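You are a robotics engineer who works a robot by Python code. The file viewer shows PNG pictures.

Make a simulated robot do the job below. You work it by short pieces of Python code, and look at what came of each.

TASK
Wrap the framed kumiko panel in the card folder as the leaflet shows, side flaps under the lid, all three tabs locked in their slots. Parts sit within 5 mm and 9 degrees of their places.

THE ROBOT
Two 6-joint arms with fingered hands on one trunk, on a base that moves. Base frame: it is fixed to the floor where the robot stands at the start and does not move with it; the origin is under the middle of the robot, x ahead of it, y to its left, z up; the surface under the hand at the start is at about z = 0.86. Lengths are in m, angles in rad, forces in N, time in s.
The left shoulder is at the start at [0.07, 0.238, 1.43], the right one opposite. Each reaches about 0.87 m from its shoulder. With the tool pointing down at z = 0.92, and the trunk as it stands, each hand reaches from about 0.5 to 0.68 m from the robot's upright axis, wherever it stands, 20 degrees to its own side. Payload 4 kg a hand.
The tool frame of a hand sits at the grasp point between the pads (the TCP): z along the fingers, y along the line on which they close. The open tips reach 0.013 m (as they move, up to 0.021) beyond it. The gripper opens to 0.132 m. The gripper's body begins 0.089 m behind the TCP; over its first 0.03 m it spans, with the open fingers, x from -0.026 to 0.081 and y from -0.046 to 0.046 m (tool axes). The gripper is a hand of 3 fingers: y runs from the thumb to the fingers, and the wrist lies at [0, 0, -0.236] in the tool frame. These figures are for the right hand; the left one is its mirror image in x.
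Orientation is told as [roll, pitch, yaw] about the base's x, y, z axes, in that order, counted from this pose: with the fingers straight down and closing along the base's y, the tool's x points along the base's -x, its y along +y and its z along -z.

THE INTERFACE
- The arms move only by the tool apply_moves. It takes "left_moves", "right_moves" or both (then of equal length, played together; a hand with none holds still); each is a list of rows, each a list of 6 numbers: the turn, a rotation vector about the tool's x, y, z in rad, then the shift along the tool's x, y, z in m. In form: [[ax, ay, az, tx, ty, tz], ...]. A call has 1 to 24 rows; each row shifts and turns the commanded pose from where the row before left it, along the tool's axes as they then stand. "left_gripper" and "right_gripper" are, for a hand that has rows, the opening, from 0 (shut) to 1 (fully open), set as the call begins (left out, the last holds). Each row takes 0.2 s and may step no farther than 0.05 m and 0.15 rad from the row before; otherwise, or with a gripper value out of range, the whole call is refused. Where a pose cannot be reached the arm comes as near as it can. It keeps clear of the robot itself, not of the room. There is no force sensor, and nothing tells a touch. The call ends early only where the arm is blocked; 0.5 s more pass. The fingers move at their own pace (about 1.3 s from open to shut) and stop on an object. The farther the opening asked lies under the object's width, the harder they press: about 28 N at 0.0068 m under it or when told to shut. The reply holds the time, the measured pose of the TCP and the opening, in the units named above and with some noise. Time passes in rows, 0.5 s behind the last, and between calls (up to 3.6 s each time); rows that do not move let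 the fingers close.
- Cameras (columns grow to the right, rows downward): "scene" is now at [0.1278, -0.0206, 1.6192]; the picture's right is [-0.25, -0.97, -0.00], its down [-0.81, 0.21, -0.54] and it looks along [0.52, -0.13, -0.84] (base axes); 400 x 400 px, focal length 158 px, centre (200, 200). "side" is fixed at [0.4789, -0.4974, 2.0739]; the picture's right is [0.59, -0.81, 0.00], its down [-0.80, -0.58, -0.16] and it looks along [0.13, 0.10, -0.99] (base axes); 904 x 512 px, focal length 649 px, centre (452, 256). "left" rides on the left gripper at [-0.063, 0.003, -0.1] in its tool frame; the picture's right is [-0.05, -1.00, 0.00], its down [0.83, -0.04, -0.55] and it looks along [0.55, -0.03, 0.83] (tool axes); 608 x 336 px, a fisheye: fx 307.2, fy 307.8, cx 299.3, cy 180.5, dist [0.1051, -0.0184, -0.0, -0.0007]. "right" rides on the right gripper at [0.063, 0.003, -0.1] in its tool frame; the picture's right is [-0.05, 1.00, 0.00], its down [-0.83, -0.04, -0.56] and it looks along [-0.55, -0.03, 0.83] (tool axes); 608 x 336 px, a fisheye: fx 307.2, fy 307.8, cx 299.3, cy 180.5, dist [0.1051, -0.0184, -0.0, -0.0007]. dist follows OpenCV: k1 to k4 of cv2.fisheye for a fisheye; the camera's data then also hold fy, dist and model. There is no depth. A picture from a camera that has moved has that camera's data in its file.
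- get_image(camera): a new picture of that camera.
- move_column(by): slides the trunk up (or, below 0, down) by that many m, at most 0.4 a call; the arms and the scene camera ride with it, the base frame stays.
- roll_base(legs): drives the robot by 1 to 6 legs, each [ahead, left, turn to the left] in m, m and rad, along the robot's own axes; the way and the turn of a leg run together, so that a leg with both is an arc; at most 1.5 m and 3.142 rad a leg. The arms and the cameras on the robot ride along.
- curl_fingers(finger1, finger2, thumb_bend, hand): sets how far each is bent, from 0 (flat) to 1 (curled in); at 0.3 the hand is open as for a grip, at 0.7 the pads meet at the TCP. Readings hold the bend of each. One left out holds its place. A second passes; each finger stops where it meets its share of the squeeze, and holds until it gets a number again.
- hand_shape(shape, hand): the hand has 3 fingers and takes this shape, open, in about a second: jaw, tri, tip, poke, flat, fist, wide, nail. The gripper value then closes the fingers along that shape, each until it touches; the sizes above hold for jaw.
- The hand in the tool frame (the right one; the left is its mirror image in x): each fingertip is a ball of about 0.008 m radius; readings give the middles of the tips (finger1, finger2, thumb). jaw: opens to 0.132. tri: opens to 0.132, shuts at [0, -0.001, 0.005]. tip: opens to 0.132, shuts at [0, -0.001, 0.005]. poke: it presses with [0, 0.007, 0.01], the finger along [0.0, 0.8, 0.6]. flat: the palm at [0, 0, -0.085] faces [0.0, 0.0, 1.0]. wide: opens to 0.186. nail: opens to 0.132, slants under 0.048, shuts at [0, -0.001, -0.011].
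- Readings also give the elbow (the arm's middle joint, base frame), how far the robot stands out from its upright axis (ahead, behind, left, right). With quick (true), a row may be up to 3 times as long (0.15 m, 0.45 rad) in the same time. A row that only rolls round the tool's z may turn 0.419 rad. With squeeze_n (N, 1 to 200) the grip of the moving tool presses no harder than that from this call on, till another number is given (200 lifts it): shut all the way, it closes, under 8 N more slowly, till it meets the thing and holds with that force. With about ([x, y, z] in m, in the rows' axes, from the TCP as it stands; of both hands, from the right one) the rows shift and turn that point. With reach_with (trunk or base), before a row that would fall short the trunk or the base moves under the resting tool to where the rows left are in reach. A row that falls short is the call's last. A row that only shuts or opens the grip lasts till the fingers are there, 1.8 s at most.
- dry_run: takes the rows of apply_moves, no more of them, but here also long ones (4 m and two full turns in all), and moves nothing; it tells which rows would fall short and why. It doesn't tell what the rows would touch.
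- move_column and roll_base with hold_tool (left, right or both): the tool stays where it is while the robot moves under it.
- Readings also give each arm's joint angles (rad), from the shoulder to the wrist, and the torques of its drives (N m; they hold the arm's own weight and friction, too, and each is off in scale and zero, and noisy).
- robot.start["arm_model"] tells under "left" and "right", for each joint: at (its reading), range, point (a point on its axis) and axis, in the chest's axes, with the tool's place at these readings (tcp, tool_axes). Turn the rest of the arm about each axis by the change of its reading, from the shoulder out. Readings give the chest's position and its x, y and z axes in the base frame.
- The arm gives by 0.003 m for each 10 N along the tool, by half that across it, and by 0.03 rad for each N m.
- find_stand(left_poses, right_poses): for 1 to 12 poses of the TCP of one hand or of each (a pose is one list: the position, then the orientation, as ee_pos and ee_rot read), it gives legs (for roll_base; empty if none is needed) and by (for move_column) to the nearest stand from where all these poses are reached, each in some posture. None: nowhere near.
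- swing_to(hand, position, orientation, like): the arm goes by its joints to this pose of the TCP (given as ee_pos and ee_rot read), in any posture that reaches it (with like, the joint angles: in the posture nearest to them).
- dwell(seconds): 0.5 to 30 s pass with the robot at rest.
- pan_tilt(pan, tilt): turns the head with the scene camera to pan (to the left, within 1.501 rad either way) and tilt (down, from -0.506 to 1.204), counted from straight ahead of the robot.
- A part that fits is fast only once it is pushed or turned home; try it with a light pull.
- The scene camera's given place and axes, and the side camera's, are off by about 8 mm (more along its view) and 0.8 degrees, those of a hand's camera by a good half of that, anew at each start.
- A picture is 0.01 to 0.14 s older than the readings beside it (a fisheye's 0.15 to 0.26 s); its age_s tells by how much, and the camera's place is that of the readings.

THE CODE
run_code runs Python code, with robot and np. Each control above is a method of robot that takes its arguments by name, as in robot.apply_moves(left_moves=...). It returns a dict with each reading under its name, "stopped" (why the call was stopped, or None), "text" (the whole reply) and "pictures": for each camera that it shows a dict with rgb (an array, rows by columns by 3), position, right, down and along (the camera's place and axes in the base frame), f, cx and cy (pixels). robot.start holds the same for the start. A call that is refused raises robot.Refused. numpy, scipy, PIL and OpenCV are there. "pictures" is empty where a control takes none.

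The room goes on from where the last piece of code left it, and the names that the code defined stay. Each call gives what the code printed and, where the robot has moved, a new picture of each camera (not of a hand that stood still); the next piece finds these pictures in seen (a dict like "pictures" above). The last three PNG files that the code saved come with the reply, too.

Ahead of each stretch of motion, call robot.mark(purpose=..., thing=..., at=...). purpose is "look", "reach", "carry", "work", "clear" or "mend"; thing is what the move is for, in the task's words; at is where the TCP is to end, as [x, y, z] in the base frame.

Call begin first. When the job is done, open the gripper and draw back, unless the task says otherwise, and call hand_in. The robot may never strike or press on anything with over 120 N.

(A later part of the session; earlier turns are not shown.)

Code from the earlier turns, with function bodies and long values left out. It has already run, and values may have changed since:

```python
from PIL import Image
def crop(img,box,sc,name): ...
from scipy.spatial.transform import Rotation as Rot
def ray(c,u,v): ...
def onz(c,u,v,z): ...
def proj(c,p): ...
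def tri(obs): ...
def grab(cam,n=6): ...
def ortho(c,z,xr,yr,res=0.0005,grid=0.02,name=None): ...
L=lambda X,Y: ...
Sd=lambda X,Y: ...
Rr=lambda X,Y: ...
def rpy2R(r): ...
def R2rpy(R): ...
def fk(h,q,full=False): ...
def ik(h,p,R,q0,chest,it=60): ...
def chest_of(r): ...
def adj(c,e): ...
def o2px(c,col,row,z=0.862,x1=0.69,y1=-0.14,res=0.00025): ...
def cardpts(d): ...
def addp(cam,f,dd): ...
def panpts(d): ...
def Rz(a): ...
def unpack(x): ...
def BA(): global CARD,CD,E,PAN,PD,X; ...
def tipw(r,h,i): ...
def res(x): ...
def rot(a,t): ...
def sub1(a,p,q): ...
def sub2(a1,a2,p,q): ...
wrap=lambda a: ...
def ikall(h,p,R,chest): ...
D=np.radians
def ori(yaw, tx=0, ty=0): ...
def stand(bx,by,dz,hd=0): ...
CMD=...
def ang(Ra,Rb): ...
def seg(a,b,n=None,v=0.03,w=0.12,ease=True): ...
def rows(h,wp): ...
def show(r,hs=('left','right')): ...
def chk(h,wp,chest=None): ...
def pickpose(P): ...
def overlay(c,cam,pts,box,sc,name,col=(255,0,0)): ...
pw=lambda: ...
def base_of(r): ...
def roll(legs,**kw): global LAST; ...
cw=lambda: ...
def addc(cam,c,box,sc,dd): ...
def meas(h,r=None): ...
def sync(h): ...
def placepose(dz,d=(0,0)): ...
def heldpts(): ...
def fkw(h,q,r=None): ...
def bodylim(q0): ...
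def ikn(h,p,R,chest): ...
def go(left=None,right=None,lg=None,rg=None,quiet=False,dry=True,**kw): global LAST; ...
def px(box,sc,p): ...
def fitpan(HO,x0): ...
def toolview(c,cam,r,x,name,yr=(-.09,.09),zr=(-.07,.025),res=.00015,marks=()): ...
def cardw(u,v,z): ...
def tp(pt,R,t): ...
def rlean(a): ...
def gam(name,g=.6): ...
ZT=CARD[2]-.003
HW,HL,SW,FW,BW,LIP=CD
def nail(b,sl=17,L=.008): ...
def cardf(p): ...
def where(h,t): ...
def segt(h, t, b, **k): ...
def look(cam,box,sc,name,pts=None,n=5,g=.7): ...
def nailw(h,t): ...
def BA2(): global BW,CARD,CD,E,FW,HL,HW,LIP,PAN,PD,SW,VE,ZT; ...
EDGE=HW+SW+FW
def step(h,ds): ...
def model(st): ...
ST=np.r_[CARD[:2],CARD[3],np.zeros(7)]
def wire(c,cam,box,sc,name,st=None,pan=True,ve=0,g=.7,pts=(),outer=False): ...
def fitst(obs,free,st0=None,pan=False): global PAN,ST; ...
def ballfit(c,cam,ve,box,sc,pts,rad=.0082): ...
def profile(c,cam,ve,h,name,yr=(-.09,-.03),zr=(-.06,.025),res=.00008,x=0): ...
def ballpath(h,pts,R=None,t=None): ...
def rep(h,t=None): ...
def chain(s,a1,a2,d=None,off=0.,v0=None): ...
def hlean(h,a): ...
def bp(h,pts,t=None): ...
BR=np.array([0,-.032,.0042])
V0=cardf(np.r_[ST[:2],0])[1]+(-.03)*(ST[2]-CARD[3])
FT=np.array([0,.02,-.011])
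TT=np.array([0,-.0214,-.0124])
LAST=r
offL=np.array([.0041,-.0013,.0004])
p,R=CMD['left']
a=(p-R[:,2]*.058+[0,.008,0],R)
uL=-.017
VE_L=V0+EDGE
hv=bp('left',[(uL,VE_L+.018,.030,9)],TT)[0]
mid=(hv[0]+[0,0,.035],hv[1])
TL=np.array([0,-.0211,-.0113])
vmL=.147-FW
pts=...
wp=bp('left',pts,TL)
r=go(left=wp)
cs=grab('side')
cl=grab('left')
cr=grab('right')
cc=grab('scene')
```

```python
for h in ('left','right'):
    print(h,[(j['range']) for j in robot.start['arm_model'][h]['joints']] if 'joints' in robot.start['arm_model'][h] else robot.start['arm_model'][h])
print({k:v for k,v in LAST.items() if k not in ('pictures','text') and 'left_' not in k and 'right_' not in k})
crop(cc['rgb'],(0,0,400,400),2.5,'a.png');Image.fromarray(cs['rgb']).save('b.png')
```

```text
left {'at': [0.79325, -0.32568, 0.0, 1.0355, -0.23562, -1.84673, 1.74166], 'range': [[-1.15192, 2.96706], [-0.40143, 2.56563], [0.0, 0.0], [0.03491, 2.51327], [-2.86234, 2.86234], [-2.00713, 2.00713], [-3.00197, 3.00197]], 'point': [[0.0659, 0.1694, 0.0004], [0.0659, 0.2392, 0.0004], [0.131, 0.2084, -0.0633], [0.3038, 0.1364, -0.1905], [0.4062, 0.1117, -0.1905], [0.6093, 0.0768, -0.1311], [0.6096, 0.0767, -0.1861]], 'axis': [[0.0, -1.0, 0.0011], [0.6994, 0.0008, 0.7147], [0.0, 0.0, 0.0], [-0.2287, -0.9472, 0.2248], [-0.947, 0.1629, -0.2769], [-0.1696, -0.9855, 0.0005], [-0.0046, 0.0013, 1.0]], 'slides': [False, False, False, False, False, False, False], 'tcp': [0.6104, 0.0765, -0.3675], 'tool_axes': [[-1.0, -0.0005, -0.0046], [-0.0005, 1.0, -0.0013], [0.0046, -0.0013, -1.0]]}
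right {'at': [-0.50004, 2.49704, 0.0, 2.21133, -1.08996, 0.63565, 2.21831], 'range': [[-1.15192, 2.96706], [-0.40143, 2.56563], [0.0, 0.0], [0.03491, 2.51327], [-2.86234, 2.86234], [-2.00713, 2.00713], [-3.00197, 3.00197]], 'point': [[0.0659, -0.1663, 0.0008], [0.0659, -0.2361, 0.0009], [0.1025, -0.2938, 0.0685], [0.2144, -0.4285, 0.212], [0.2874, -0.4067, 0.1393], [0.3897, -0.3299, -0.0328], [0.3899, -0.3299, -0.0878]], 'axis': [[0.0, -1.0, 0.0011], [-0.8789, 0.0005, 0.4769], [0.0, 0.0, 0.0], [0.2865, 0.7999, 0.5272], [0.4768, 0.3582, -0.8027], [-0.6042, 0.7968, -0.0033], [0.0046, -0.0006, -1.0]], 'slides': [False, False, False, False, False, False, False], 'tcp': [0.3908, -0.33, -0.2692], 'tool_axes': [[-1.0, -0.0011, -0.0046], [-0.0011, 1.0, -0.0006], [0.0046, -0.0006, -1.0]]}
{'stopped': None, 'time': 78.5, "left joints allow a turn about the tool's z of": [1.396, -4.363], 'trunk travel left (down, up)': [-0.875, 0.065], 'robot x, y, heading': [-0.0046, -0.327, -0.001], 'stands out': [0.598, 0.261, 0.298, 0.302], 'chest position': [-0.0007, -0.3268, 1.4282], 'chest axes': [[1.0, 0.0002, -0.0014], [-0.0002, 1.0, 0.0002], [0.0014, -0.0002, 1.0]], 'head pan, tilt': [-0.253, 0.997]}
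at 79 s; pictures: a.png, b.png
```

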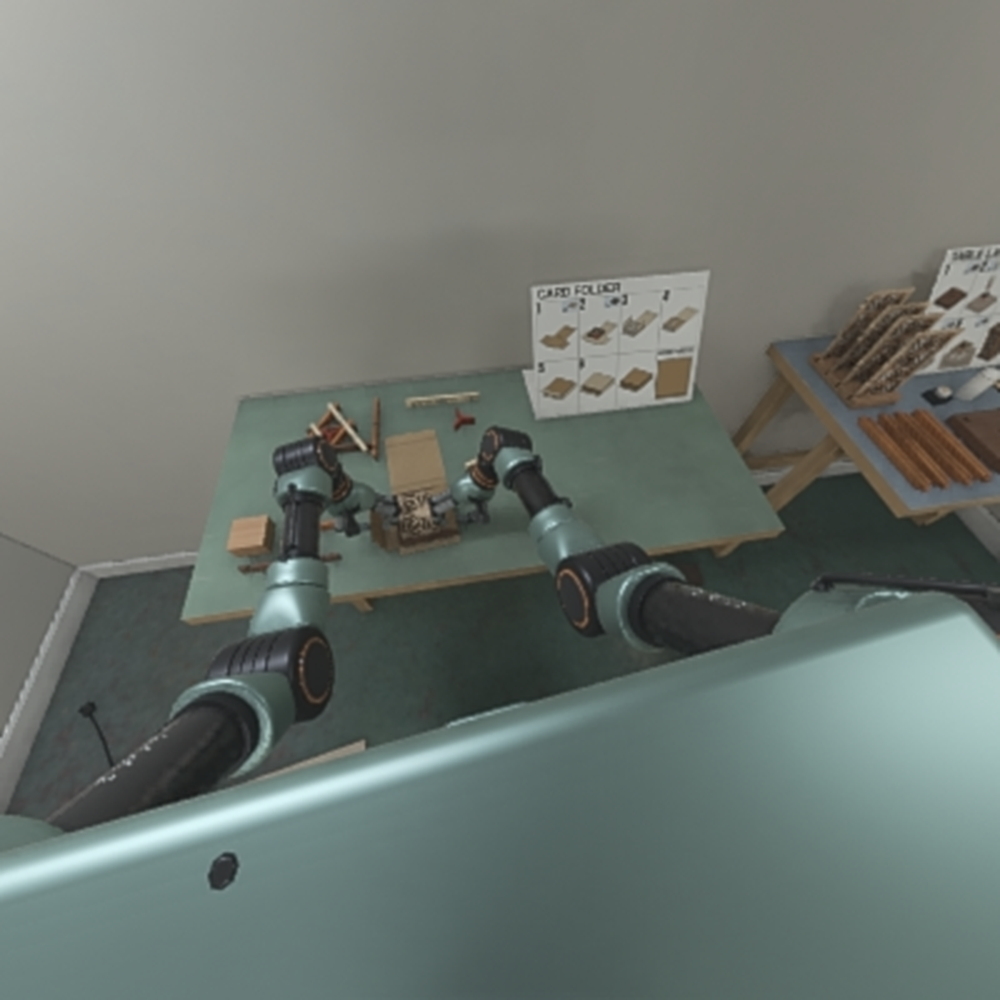

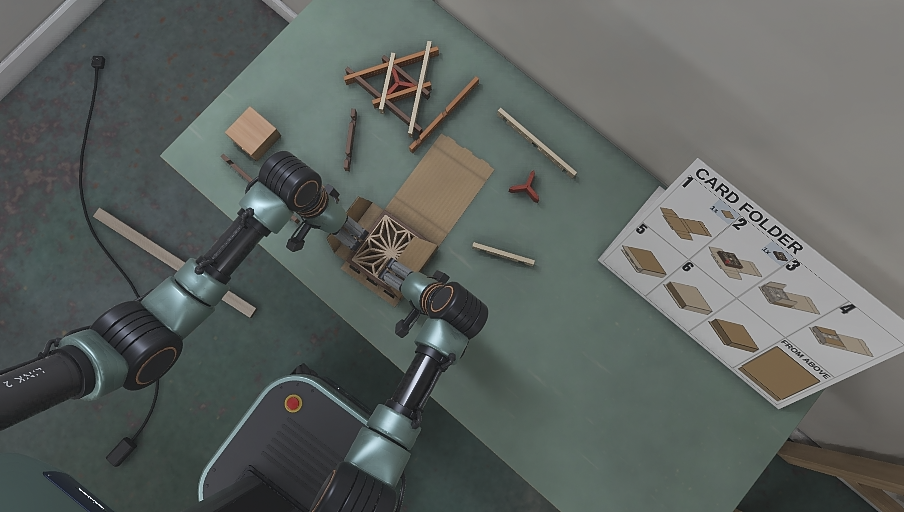

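```python
def aim(az,lean,roll=0):
    """fingers point toward azimuth az (deg from +u toward +v), lean from straight down; roll 0: tool y = left of the heading (horizontal), tool x underneath"""
    return Rz(CARD[3])@Rz(D(az))@ori(0,0,lean)@Rz(D(roll))
print(aim(0,35,180).round(2)); print(aim(90,65,180).round(2))
ca=adj(cs,E['side'])
for z in (0.1,0.2,0.3): print(z,[onz(ca,p,z).round(3) for p in [(300,377),(368,412),(200,490)]])
def best(h,poses,ch):
    ms=[]
    for p,R in poses:
        o=ikn(h,p,R,ch);ms.append(max([m for m,q in o]) if o else -1)
    return min(ms)
res=[]
import itertools
for hd in (0,10,20,30):
  for bx in (0,.05,.1):
    for by in (-.40,-.45,-.5,-.55,-.6,-.65):
      for dz in (0,-.1,-.2):
        ch=(np.array([bx+.004,by,1.4286+dz]),Rz(D(hd)))
        ml=best('left',[(cardw(-.035,V0,ZT+z),aim(0,35,180)) for z in (.02,.1)],ch)
        if ml<0.02: continue
        for az,ln in ((90,65),(75,65),(75,55),(60,60)):
            mr=best('right',[(cardw(u,V0-.045,ZT+z),aim(az,ln,180)) for u,z in ((.14,.04),(.08,.11),(0,.045))],ch)
            res.append((round(min(ml,mr),3),round(ml,2),round(mr,2),hd,bx,by,dz,az,ln))
res.sort(reverse=True)
for r_ in res[:12]: print(r_)
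print()
for r_ in [r for r in res if r[3]==0][:8]: print(r_)
print()
for r_ in [r for r in res if r[7]==90][:8]: print(r_)
```

```text
[[ 0.82  0.02  0.57]
 [ 0.02 -1.    0.01]
 [ 0.57  0.   -0.82]]
[[-0.01  1.   -0.02]
 [ 0.42  0.02  0.91]
 [ 0.91  0.   -0.42]]
Traceback (most recent call last):
  File "code64", line 6, in <module>
    for z in (0.1,0.2,0.3): print(z,[onz(ca,p,z).round(3) for p in [(300,377),(368,412),(200,490)]])
                                     ~~~^^^^^^^^
TypeError: onz() missing 1 required positional argument: 'z'
at 79 s; pictures: none, as the robot has not moved
```

```python
for z in (0.1,0.2,0.3): print(z,[onz(ca,*p,z).round(3) for p in [(300,377),(368,412),(200,490)]])
def best(h,poses,ch):
    ms=[]
    for p,R in poses:
        o=ikn(h,p,R,ch);ms.append(max([m for m,q in o]) if o else -1)
    return min(ms)
res=[]
for hd in (0,10,20,30):
  for bx in (0,.05,.1):
    for by in (-.40,-.45,-.5,-.55,-.6,-.65):
      for dz in (0,-.1,-.2):
        ch=(np.array([bx+.004,by,1.4286+dz]),Rz(D(hd)))
        ml=best('left',[(cardw(-.035,V0,ZT+z),aim(0,35,180)) for z in (.02,.1)],ch)
        if ml<0.02: continue
        for az,ln in ((90,65),(75,65),(75,55),(60,60)):
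            mr=best('right',[(cardw(u,V0-.045,ZT+z),aim(az,ln,180)) for u,z in ((.14,.04),(.08,.11),(0,.045))],ch)
            res.append((round(float(min(ml,mr)),3),round(float(ml),2),round(float(mr),2),hd,bx,by,dz,az,ln))
res.sort(reverse=True)
for r_ in res[:12]: print(r_)
print()
for r_ in [r for r in res if r[3]==0][:8]: print(r_)
print()
for r_ in [r for r in res if r[7]==90][:8]: print(r_)
```

```text
0.1 [array([ 0.184, -0.154,  0.1  ]), array([ 0.222, -0.38 ,  0.1  ]), array([-0.241, -0.118,  0.1  ])]
0.2 [array([ 0.199, -0.171,  0.2  ]), array([ 0.235, -0.386,  0.2  ]), array([-0.205, -0.137,  0.2  ])]
0.3 [array([ 0.214, -0.189,  0.3  ]), array([ 0.248, -0.392,  0.3  ]), array([-0.168, -0.157,  0.3  ])]
(-0.3, 0.14, -0.3, 20, 0.1, -0.65, -0.2, 90, 65)
(-0.319, 0.15, -0.32, 20, 0.1, -0.65, -0.1, 75, 65)
(-0.323, 0.09, -0.32, 20, 0.05, -0.65, -0.2, 75, 65)
(-0.373, 0.09, -0.37, 20, 0.05, -0.65, -0.1, 60, 60)
(-0.373, 0.09, -0.37, 20, 0.05, -0.65, -0.2, 75, 55)
(-0.373, 0.06, -0.37, 20, 0, -0.65, -0.2, 60, 60)
(-0.382, 0.24, -0.38, 10, 0.1, -0.6, -0.1, 75, 65)
(-0.383, 0.15, -0.38, 20, 0.1, -0.65, -0.1, 75, 55)
(-0.386, 0.11, -0.39, 10, 0.1, -0.6, -0.2, 90, 65)
(-0.41, 0.15, -0.41, 10, 0.05, -0.6, -0.2, 75, 65)
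(-0.443, 0.2, -0.44, 10, 0.05, -0.6, -0.1, 60, 60)
(-0.456, 0.24, -0.46, 10, 0.1, -0.6, -0.1, 75, 55)

(-0.614, 0.14, -0.61, 0, 0.1, -0.55, -0.1, 60, 60)
(-0.667, 0.17, -0.67, 0, 0.1, -0.6, -0.1, 60, 60)
(-0.697, 0.12, -0.7, 0, 0.05, -0.55, -0.2, 60, 60)
(-0.751, 0.18, -0.75, 0, 0.05, -0.6, -0.2, 60, 60)
(-1.0, 0.56, -1.0, 0, 0.05, -0.65, 0, 90, 65)
(-1.0, 0.56, -1.0, 0, 0.05, -0.65, 0, 75, 65)
(-1.0, 0.56, -1.0, 0, 0.05, -0.65, 0, 75, 55)
(-1.0, 0.56, -1.0, 0, 0.05, -0.65, 0, 60, 60)

(-0.3, 0.14, -0.3, 20, 0.1, -0.65, -0.2, 90, 65)
(-0.386, 0.11, -0.39, 10, 0.1, -0.6, -0.2, 90, 65)
(-1.0, 0.56, -1.0, 0, 0.05, -0.65, 0, 90, 65)
(-1.0, 0.53, -1.0, 0, 0, -0.65, -0.1, 90, 65)
(-1.0, 0.51, -1.0, 0, 0, -0.65, 0, 90, 65)
(-1.0, 0.47, -1.0, 0, 0.1, -0.65, 0, 90, 65)
(-1.0, 0.45, -1.0, 0, 0, -0.6, -0.1, 90, 65)
(-1.0, 0.42, -1.0, 0, 0.1, -0.6, 0, 90, 65)
at 79 s; pictures: none, as the robot has not moved
```

```python
np.set_printoptions(precision=3,suppress=True,linewidth=160)
def det(h,p,R,ch):
    for m,q in ikall(h,p,R,ch):
        if q[1]<1.57 and q[5]<0: print('  ',h,round(m,2),round(q[1]-bodylim(q[0]),2),q)
for hd,bx,by,dz in ((0,.05,-.45,-.1),(20,.1,-.55,-.1),(30,.12,-.6,-.1)):
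    ch=(np.array([bx+.004,by,1.4286+dz]),Rz(D(hd)));print(hd,bx,by,dz)
    for z in (.02,.1): det('left',cardw(-.035,V0,ZT+z),aim(0,35,180),ch)
    for u,z in ((.14,.04),(.08,.11),(0,.045)): det('right',cardw(u,V0-.045,ZT+z),aim(80,60,180),ch)
```

```text
0 0.05 -0.45 -0.1
   left 0.02 -0.2 [-0.188 -0.382  0.     2.008 -0.298 -1.188 -1.721]
   left -0.11 -0.34 [-0.118 -0.514  0.     2.188 -0.394 -1.402 -1.845]
   right 0.09 -0.05 [ 0.586 -0.308  0.     1.042  0.754 -1.347  0.228]
   right 0.05 -0.17 [ 0.282 -0.352  0.     1.277  0.695 -1.355  0.136]
20 0.1 -0.55 -0.1
   left -0.03 -0.25 [-0.126 -0.429  0.     1.931 -0.152 -1.232 -2.07 ]
   left -0.16 -0.38 [-0.062 -0.561  0.     2.106 -0.267 -1.452 -2.149]
   right 0.29 0.11 [ 0.478 -0.108  0.     1.046  0.896 -1.072  0.264]
   right 0.2 -0.03 [ 0.286 -0.206  0.     1.536  0.705 -1.283  0.494]
   right 0.1 -0.13 [ 0.024 -0.306  0.     1.633  0.657 -1.204  0.334]
30 0.12 -0.6 -0.1
   left -0.03 -0.25 [-0.04  -0.433  0.     1.833 -0.089 -1.271 -2.204]
   left -0.15 -0.37 [ 0.021 -0.549  0.     2.004 -0.201 -1.492 -2.25 ]
   right 0.37 0.15 [ 0.35  -0.032  0.     1.246  0.885 -1.005  0.417]
   right 0.27 0.04 [ 0.196 -0.136  0.     1.67   0.683 -1.199  0.63 ]
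   right 0.13 -0.1 [-0.049 -0.275  0.     1.725  0.628 -1.092  0.447]
at 79 s; pictures: none, as the robot has not moved
```

```python
res=[]
for hd in (0,15,30,45):
  for dist in (.5,.55,.6,.65,.7):
    for lat in np.arange(-.2,.11,.03):
      c=np.array([.53,-.39])+Rz(D(hd))[:2,:2]@[-dist,lat]
      for dz in (-.05,-.15,-.25,-.3):
        ch=(np.array([c[0],c[1],1.4286+dz]),Rz(D(hd)))
        ML={a:best('left',[(cardw(-.035,V0,ZT+z),aim(-a,30,180)) for z in (.02,.1)],ch) for a in (0,15)}
        if max(ML.values())<0.0: continue
        for az,ln in ((90,65),(75,65),(60,65)):
            mr=best('right',[(cardw(u,V0-.045,ZT+z),aim(az,ln,180)) for u,z in ((.13,.04),(.08,.11),(0,.045))],ch)
            for a in ML: res.append((round(float(min(ML[a],mr)),3),round(float(ML[a]),2),round(float(mr),2),hd,round(float(c[0]),3),round(float(c[1]),3),dz,a,az,ln))
res.sort(reverse=True)
for hd in (0,15,30,45):
    for r_ in [r for r in res if r[3]==hd][:4]: print(r_)
    for r_ in [r for r in res if r[3]==hd and r[7]==0][:2]: print('   az0',r_)
```

```text
(-0.353, 0.01, -0.35, 0, 0.03, -0.47, -0.15, 15, 60, 65)
(-0.353, -0.18, -0.35, 0, 0.03, -0.47, -0.15, 0, 60, 65)
(-0.415, 0.18, -0.42, 0, 0.03, -0.5, -0.15, 15, 60, 65)
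(-0.415, -0.0, -0.42, 0, 0.03, -0.5, -0.15, 0, 60, 65)
   az0 (-0.353, -0.18, -0.35, 0, 0.03, -0.47, -0.15, 0, 60, 65)
   az0 (-0.415, -0.0, -0.42, 0, 0.03, -0.5, -0.15, 0, 60, 65)
(0.023, 0.02, 0.05, 15, -0.108, -0.52, -0.3, 15, 60, 65)
(-0.029, 0.01, -0.03, 15, -0.044, -0.565, -0.3, 15, 75, 65)
(-0.039, -0.04, -0.03, 15, -0.044, -0.565, -0.3, 0, 75, 65)
(-0.063, -0.06, 0.05, 15, -0.108, -0.52, -0.3, 0, 60, 65)
   az0 (-0.039, -0.04, -0.03, 15, -0.044, -0.565, -0.3, 0, 75, 65)
   az0 (-0.063, -0.06, 0.05, 15, -0.108, -0.52, -0.3, 0, 60, 65)
(0.103, 0.13, 0.1, 30, -0.053, -0.68, -0.3, 15, 75, 65)
(0.081, 0.08, 0.1, 30, 0.005, -0.681, -0.3, 15, 90, 65)
(0.075, 0.08, 0.18, 30, -0.068, -0.654, -0.3, 15, 75, 65)
(0.046, 0.05, 0.1, 30, -0.053, -0.68, -0.3, 0, 75, 65)
   az0 (0.046, 0.05, 0.1, 30, -0.053, -0.68, -0.3, 0, 75, 65)
   az0 (0.034, 0.1, 0.03, 30, -0.038, -0.706, -0.3, 0, 75, 65)
(0.156, 0.18, 0.16, 45, 0.042, -0.821, -0.3, 15, 90, 65)
(0.145, 0.18, 0.14, 45, 0.042, -0.821, -0.25, 15, 90, 65)
(0.133, 0.13, 0.23, 45, 0.021, -0.8, -0.3, 15, 90, 65)
(0.132, 0.13, 0.21, 45, 0.021, -0.8, -0.25, 15, 90, 65)
   az0 (0.127, 0.13, 0.16, 45, 0.042, -0.821, -0.3, 0, 90, 65)
   az0 (0.124, 0.12, 0.14, 45, 0.042, -0.821, -0.25, 0, 90, 65)
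at 79 s; pictures: none, as the robot has not moved
```

```python
fitst([('left',cl,(0,0),2,{'LN':(666,212),'LF':(621,561),'LmN':(619,104),'LmF':(588,480),'lipL':(514,24),'lipR':(138,39),'s1':(424,76),'s2':(295,74),'s3':(192,76)}),
       ('side',cs,(300,170),6,{'LF':(349,159),'LN':(160,416),'LmF':(433,198),'LmN':(209,495),'lipL':(246,594),'lipR':(570,826),'s1':(329,596),'s2':(433,668),'s3':(534,743)})],[0,1,2,5,6])
print(cardf(np.r_[ST[:2],0]))
p,R=meas('left');print(cardf(tipw(LAST,'left',2)),cardf(CMD['left'][0]+CMD['left'][1]@TL))
wire(cl,'left',(0,0,608,336),2,'a.png')
```

```text
card [ 0.58  -0.286  0.013] angles [90.  90.  -1.4 67.9  0.   0.   0. ] panel [ 0.579 -0.29   0.006] offset mm [-1.239 -3.989] deg -0.43 
res px [ 0.3  0.4 -0.3  0.5 -0.5 -0.5  0.5 -0.9 -0.5 -0.7 -0.7 -1.2  0.1  0.5  0.5  0.4  0.7  0.8  0.3  0.4  0.3 -0.4  0.3 -0.2  0.   0.8 -0.5 -0.6 -0.1 -0.6  0.1
  0.1 -0.1  0.2  0.2 -0.1]
[ 0.003  0.012 -0.86 ]
[-0.018  0.122  0.051] [-0.017  0.126  0.046]
at 79 s; pictures: a.png
```

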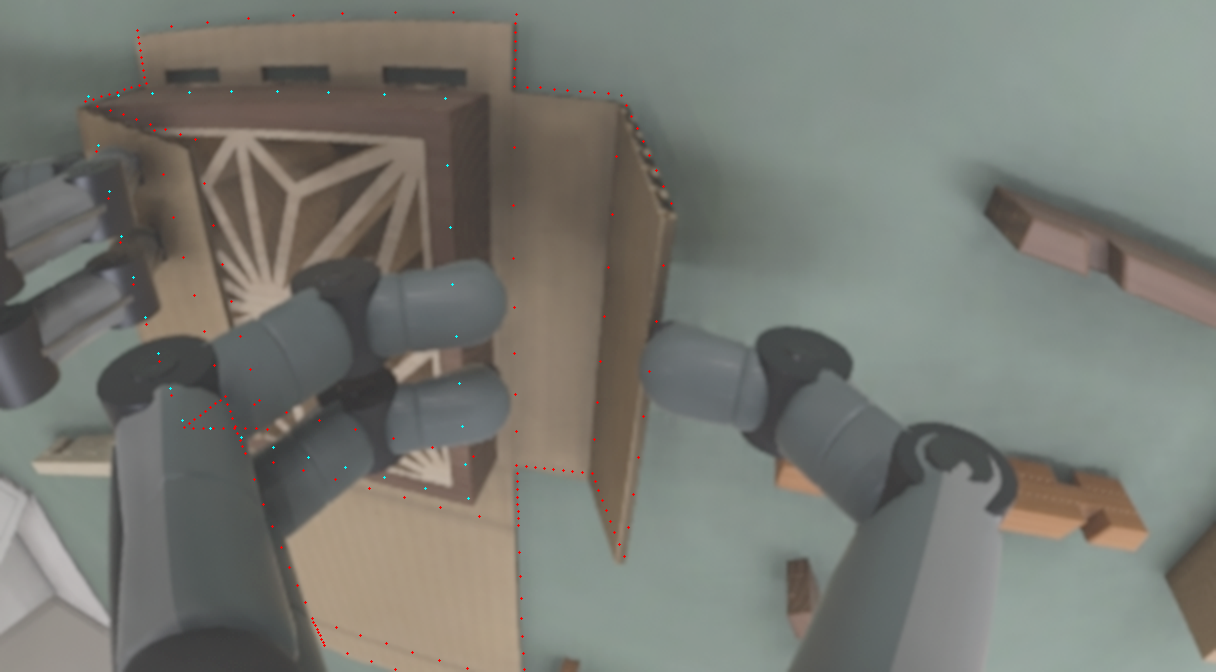

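```python
V0=cardf(np.r_[ST[:2],0])[1];ST[5]=0
pts=[(-.017,.1205,.0484,12.5),(-.017,.1140,.0499,12.8),(-.017,.1080,.0506,13),(-.017,.1048,.0506,13),(-.017,.1048,.0525,13),(-.016,.1075,.059,13.5),(-.010,.117,.063,15),(0.0,.129,.061,17),(.010,.138,.053,19),(.015,.140,.044,20)]
wp=bp('left',pts,TL);chk('left',wp)
robot.mark(purpose='work',thing='left side flap of the card folder',at=list(wp[-1][0]))
r=go(left=wp);rep('left',TL)
cs=grab('side');cl=grab('left')
ST[6]=D(64);wire(cs,'side',(300,170,465,315),6,'a.png');wire(cl,'left',(0,0,608,336),2,'b.png')
```

```text
left 10 margins [0.1, 0.09, 0.08, 0.07, 0.07, 0.08, 0.12, 0.17, 0.23, 0.25]
t 81.6 stopped None chest [0.0001, -0.3267, 1.4282]
left [ 0.59  -0.183  0.902] err mm [-0.1 -1.7  1.5] rot err [-0.005  0.003 -0.005] w 0.024 bend [0.68, 0.68, 0.52] 
   tips [[-0.0117, 0.0201, -0.0113], [0.012, 0.0201, -0.0112], [0.0006, -0.0212, -0.0119]] 
   q [0.609, -0.019, 0.0, 0.869, 0.339, -1.475, -1.576] tq [15.72, 0.5, 0.85, 6.19, 0.45, -0.07, 0.0]
left ball meas [0.015 0.138 0.045] cmd [0.015 0.14  0.044]
at 82 s; pictures: scene, left, side, a.png, b.png
```

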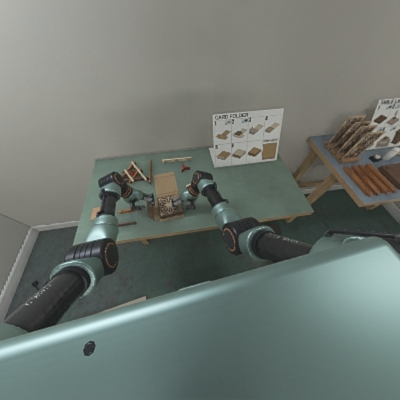

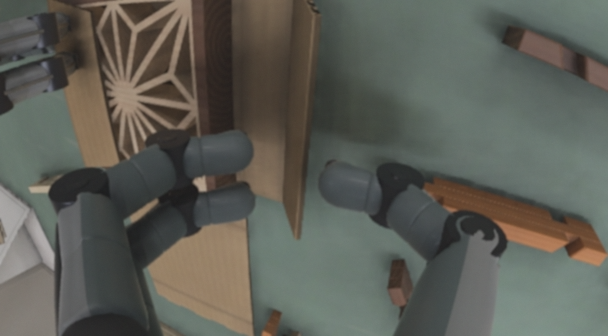

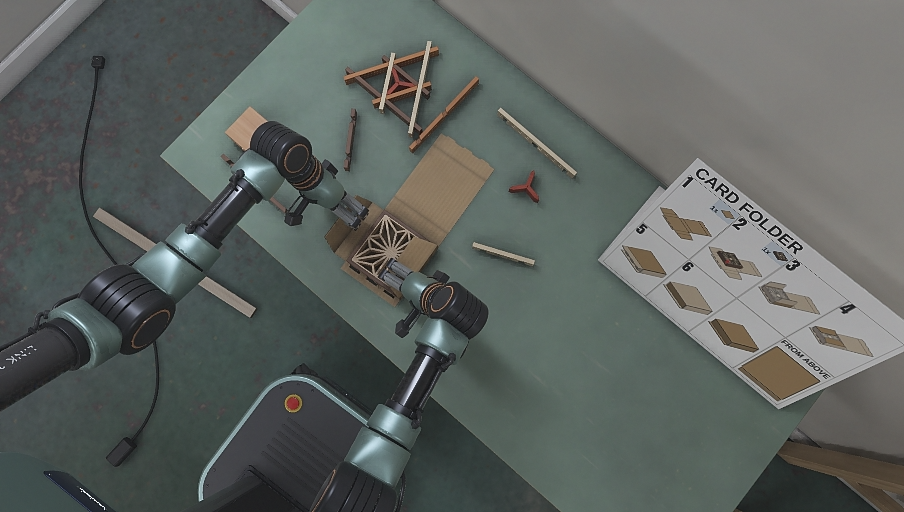

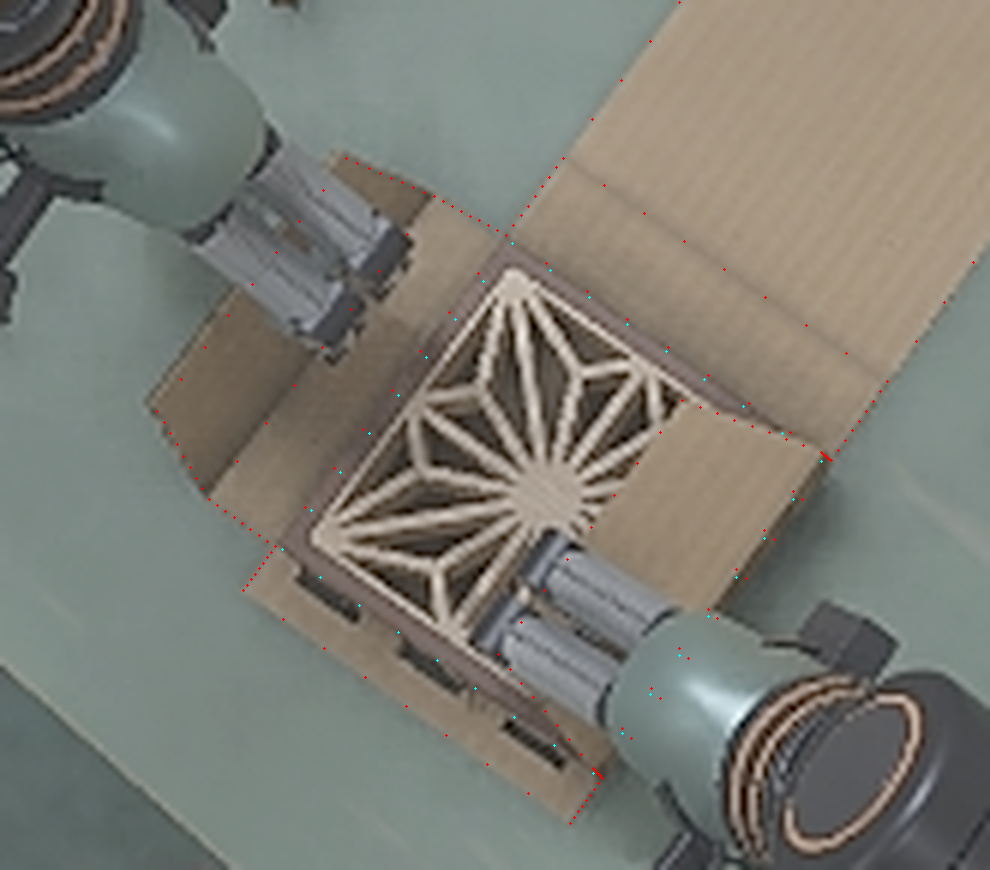

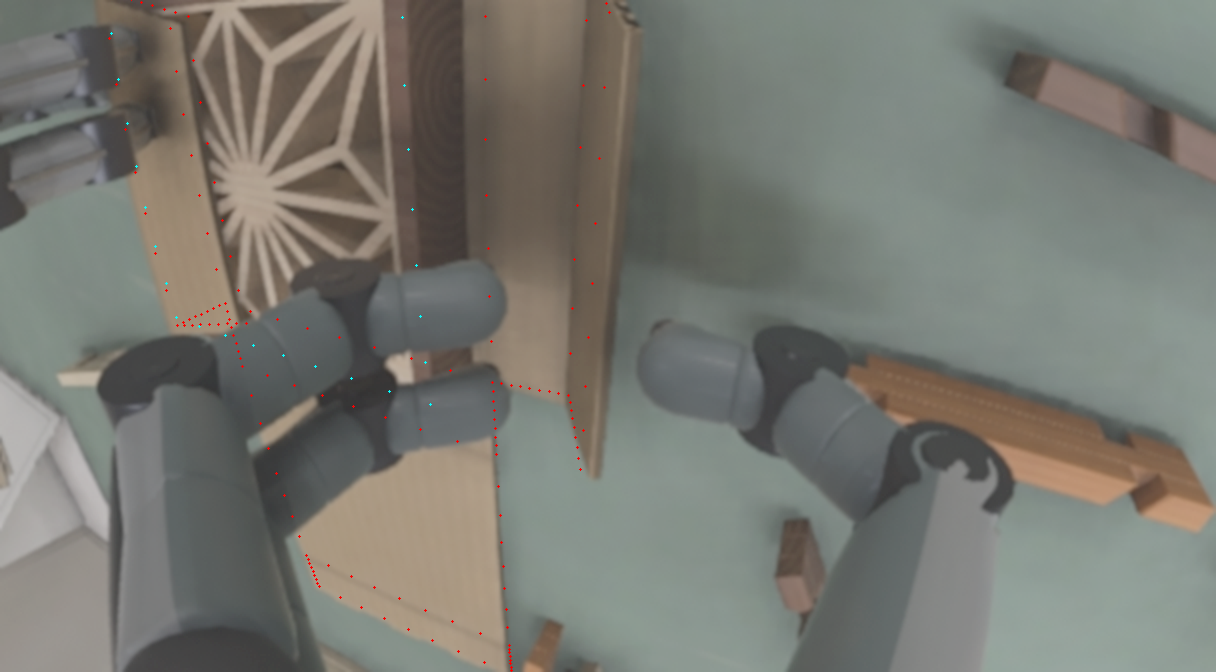

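```python
ca=adj(cl,E['left']);print('strip end',[cardf(onz(ca,*px((0,0),2,p),ZT+.024)) for p in [(868,355),(850,372)]])
def bl(u,v,z,lean,yaw,t=TL): return tp(cardw(u,v,ZT+z),Rz(D(yaw))@hlean('left',lean),t)
wp=[bl(.011,.139,.042,20,4),bl(.006,.136,.036,20,9),bl(.003,.132,.029,20,13),bl(.003,.1275,.026,20,15)]
sw=[(2,70,31.5,0),(8,77,29.7,0),(18,80,27.8,.3),(30,81,26,1),(42,82,24,1.5),(54,82,22.4,1.5),(66,82,20.7,1),(77,83,19,.3),(86,84,17.5,0),(91,85,16.8,-.7),(92,85,16.8,-1.2)]
for i,(a1,a2,d,o) in enumerate(sw):
    v,z=chain(1,a1,a2,d*1e-3,.0095+o*1e-3);wp.append(bl(.003,v,z,20+7*min(1,(i+1)/9),15));print(a1,a2,round(v,4),round(z,4))
chk('left',wp)
print(robot.dry_run(left_moves=rows('left',wp))['text'])
```

```text
strip end [array([0.016, 0.178, 0.024]), array([0.022, 0.175, 0.024])]
2 70 0.1213 0.0297
8 77 0.1143 0.0342
18 80 0.1071 0.0389
30 81 0.0994 0.0432
42 82 0.0913 0.0458
54 82 0.0829 0.047
66 82 0.0745 0.0462
77 83 0.0671 0.0437
86 84 0.0618 0.041
91 85 0.0589 0.0386
92 85 0.0583 0.0379
left 15 margins [0.23, 0.21, 0.19, 0.18, 0.17, 0.16, 0.15, 0.14, 0.13, 0.12, 0.11, 0.1, 0.09, 0.09, 0.09]
every row is in reach
left fingertips at the last pose, as now bent (base frame): [[0.576, -0.279, 0.917], [0.599, -0.273, 0.917], [0.577, -0.241, 0.899]]
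at 82 s; pictures: scene, side
```

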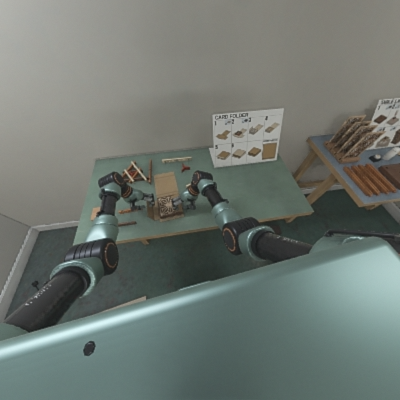

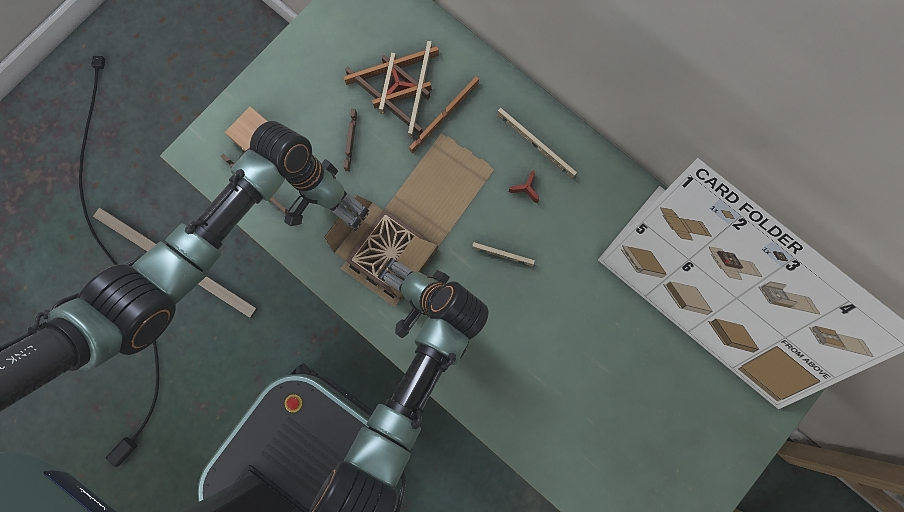

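```python
robot.mark(purpose='work',thing='left side wall and flap of the card folder',at=list(wp[-1][0]))
r=go(left=wp[:11]);rep('left',TL);REST=wp[11:]
cs=grab('side');cl=grab('left');cr=grab('right')
ST[5]=D(66);ST[6]=D(82);wire(cs,'side',(300,170,465,315),6,'a.png');wire(cl,'left',(0,0,608,336),2,'b.png');wire(cr,'right',(0,0,608,336),2,'c.png')
```

```text
t 84.4 stopped None chest [-0.0, -0.3265, 1.4282]
left [ 0.584 -0.246  0.907] err mm [-0.8  0.6  1.6] rot err [ 0.003  0.006 -0.001] w 0.024 bend [0.68, 0.68, 0.52] 
   tips [[-0.0117, 0.0201, -0.0113], [0.012, 0.0201, -0.0112], [0.0006, -0.0203, -0.0118]] 
   q [0.48, -0.122, 0.0, 1.058, 0.312, -1.403, -1.271] tq [14.01, -1.95, 0.88, 6.2, 0.61, -0.01, -0.01]
left ball meas [0.002 0.075 0.048] cmd [0.003 0.075 0.046]
at 85 s; pictures: scene, left, side, a.png, b.png, c.png
```

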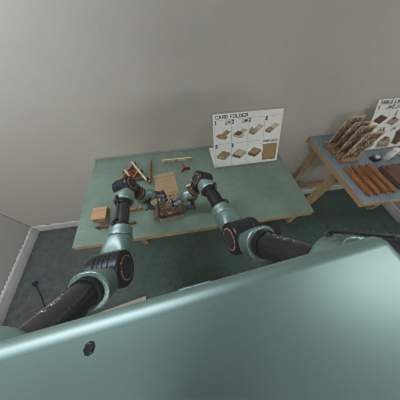

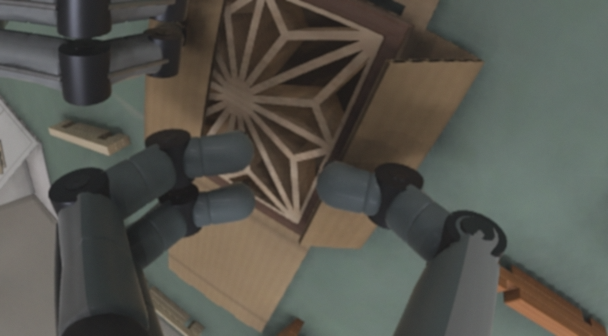

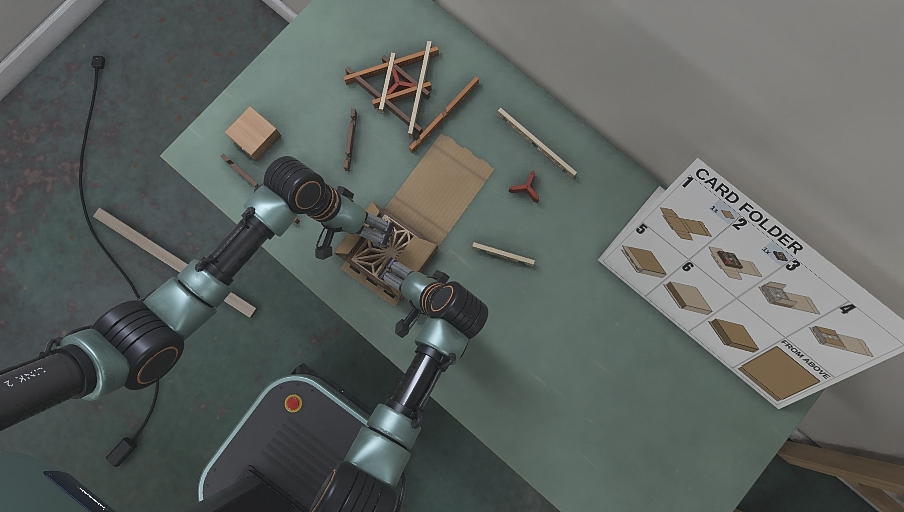

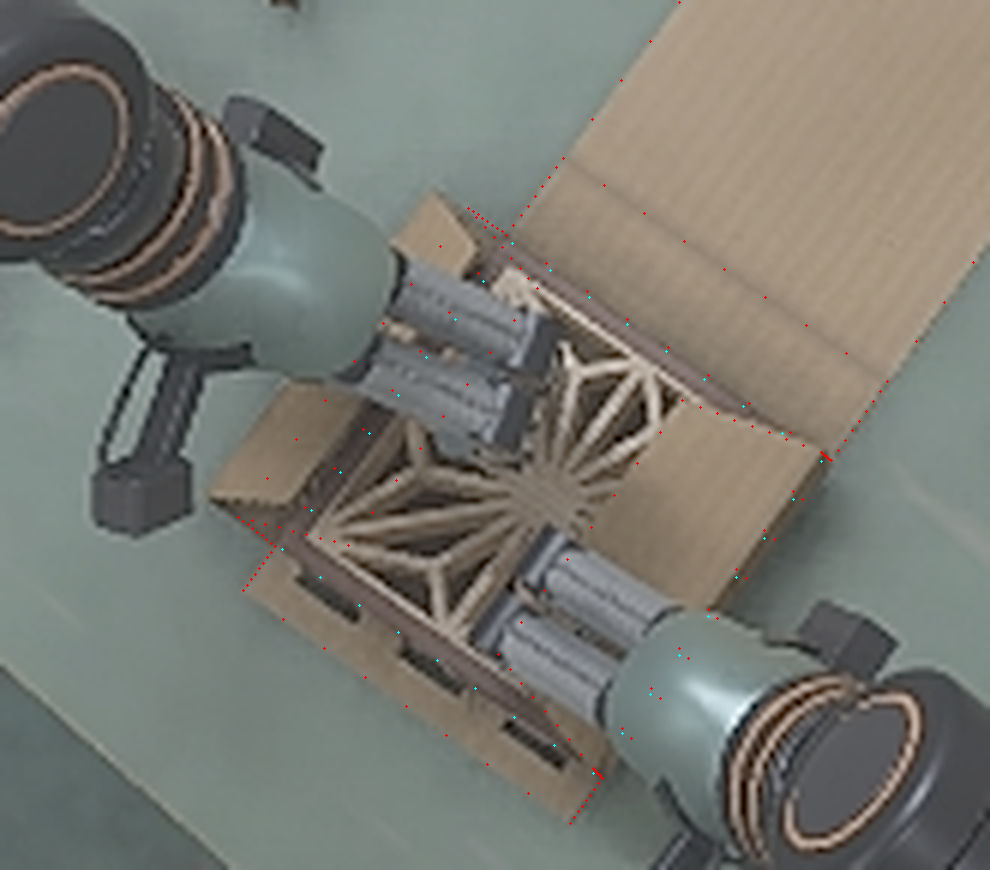

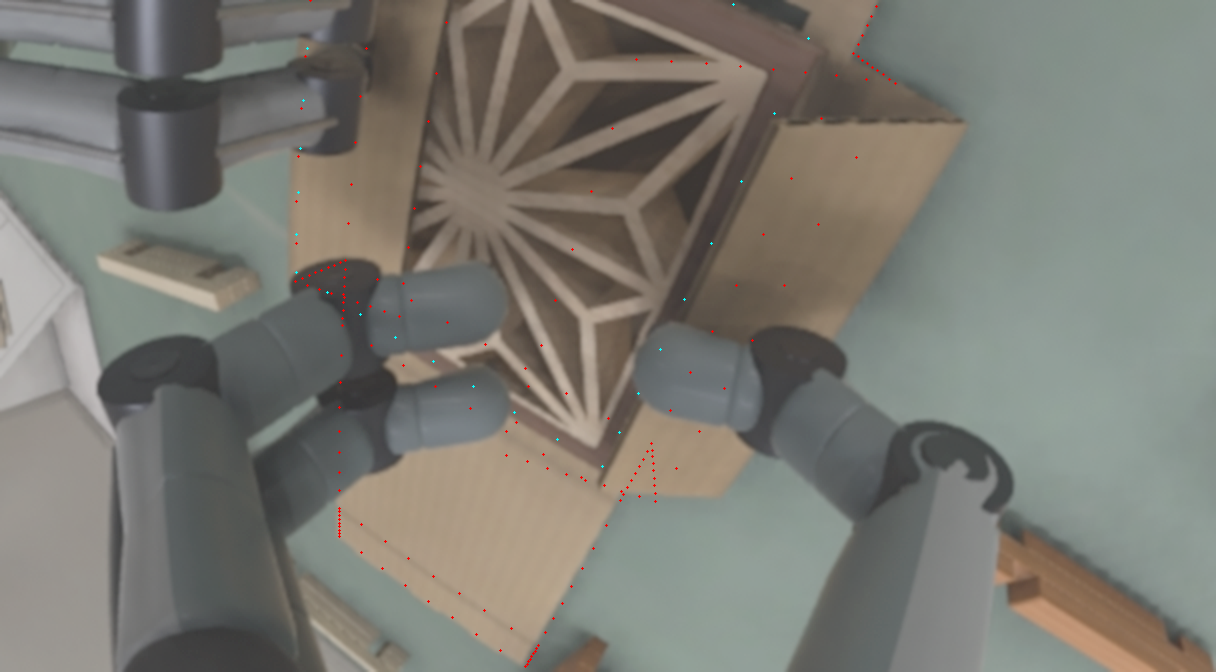

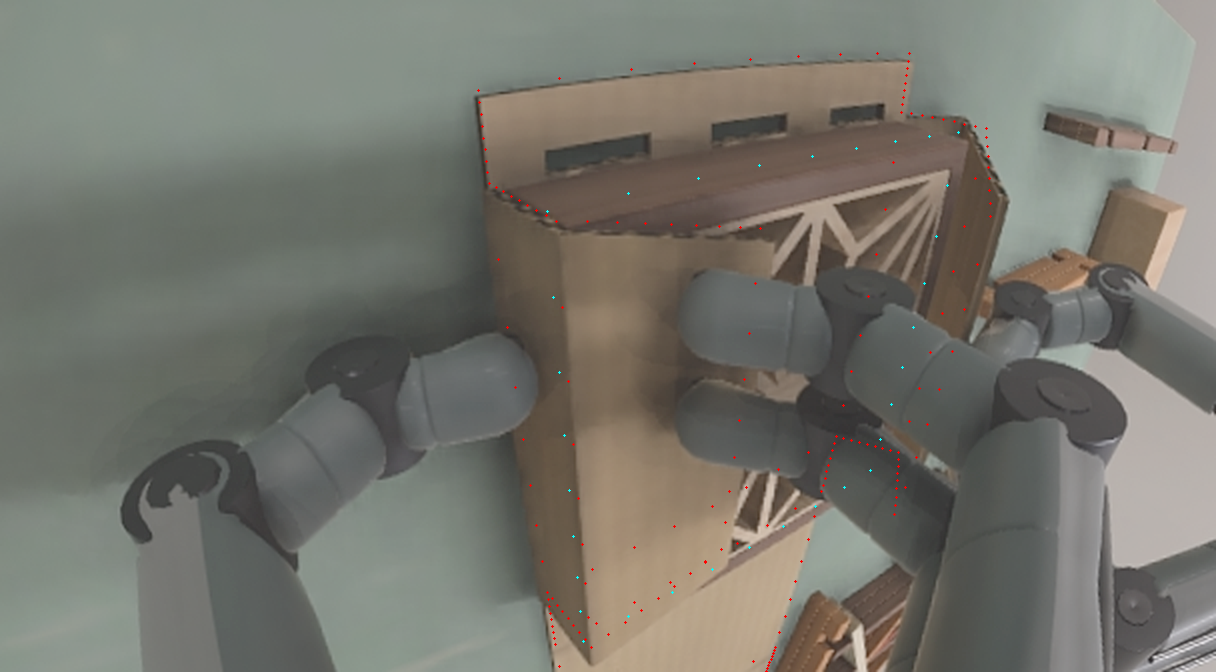

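```python
ST[5]=D(15);ST[6]=D(115)
fitst([('left',cl,(0,0),2,{'LN_o':(782,124),'LF_o':(606,493),'LmN_o':(965,122),'LmF_o':(721,496),'aL':(856,55)}),
       ('right',cr,(0,0),2,{'LN':(999,196),'LmN':(960,123),'lipL':(912,62),'lipR':(480,98),'s1':(858,115),'s2':(750,128),'s3':(598,153)}),
       ('side',cs,(300,170),6,{'LF_o':(477,250),'LN_o':(288,506),'LmF_o':(435,191),'LmN_o':(210,495),'lipL':(246,594),'lipR':(570,826),'s1':(329,596),'s2':(433,668),'s3':(534,743)})],[0,1,2,5,6])
print(cardf(np.r_[ST[:2],0]),cardf(tipw(LAST,'left',2)))
print(chain(1,*np.degrees(ST[5:7])),chain(1,*np.degrees(ST[5:7]),d=0))
```

```text
card [ 0.58  -0.287  0.009] angles [ 90.   90.   12.9 119.7   0.    0.    0. ] panel [ 0.579 -0.29   0.006] offset mm [-1.227 -3.129] deg -0.16 
res px [ 0.6 -0.2 -2.5 -0.6  2.3  0.3  2.3 -1.1 -2.6  1.3  0.9  1.5 -0.1 -2.  -0.3 -0.2  0.1 -0.4 -1.   0.1 -0.7  0.5  0.8  0.1  0.2 -0.   0.1 -0.5 -0.3  0.1 -0.8
 -0.1 -0.2 -0.6  0.1 -0.3  0.4  0.2  0.1  0.4  0.4  0.2]
[ 0.003  0.011 -0.86 ] [0.003 0.075 0.049]
[0.07  0.041] [0.101 0.008]
at 85 s; pictures: none, as the robot has not moved
```

```python
V0=cardf(np.r_[ST[:2],0])[1]
wp=[bl(.002,.086,.049,24,13),bl(-.003,.102,.048,20,9),bl(-.009,.116,.041,15,5),bl(-.015,.127,.033,12,1)]
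for a,d,o in [(85,37.5,0),(72,35.5,0),(59,33.7,0),(47,32,.8),(38,31,1.5),(32,30,1.8),(30,30,1.8),(30,30,1.8),(42,32,1.5),(60,38,1)]:
    v,z=chain(1,0,a,d*1e-3,-.0095-o*1e-3);wp.append(bl(-.017,v,z,12,0,FT));print(a,round(v,4),round(z,4))
wp+=[bl(-.017,.110,.053,18,0,FT),bl(-.017,.111,.066,26,0,FT),bl(-.017,.148,.051,34,0)]
chk('left',wp)
robot.mark(purpose='mend',thing='over-bent crease of the left side flap',at=list(wp[-1][0]))
r=go(left=wp);rep('left',TL)
cs=grab('side');cl=grab('left');cr=grab('right')
ST[5]=0;ST[6]=D(60);wire(cs,'side',(300,170,465,315),6,'a.png');wire(cl,'left',(0,0,608,336),2,'b.png');wire(cr,'right',(0,0,608,336),2,'c.png')
```

```text
85 0.0955 0.0399
72 0.1036 0.0384
59 0.1109 0.0355
47 0.116 0.0321
38 0.1193 0.0295
32 0.1211 0.0272
30 0.122 0.0265
30 0.122 0.0265
42 0.1181 0.0313
60 0.1116 0.0399
left 17 margins [0.12, 0.13, 0.12, 0.12, 0.13, 0.14, 0.16, 0.17, 0.18, 0.18, 0.18, 0.18, 0.17, 0.16, 0.2, 0.25, 0.31]
t 88.5 stopped None chest [0.0002, -0.3252, 1.4283]
left [ 0.557 -0.175  0.914] err mm [ 0.1 -0.9  0.4] rot err [-0.002  0.001  0.   ] w 0.024 bend [0.68, 0.68, 0.52] 
   tips [[-0.0117, 0.0201, -0.0113], [0.012, 0.0201, -0.0112], [0.0004, -0.0204, -0.0123]] 
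   q [0.466, 0.091, 0.0, 1.052, 0.675, -1.539, -1.621] tq [14.1, 2.34, 0.89, 5.69, 0.84, 0.05, -0.09]
left ball meas [-0.017  0.147  0.051] cmd [-0.017  0.148  0.051]
at 89 s; pictures: scene, left, side, a.png, b.png, c.png
```

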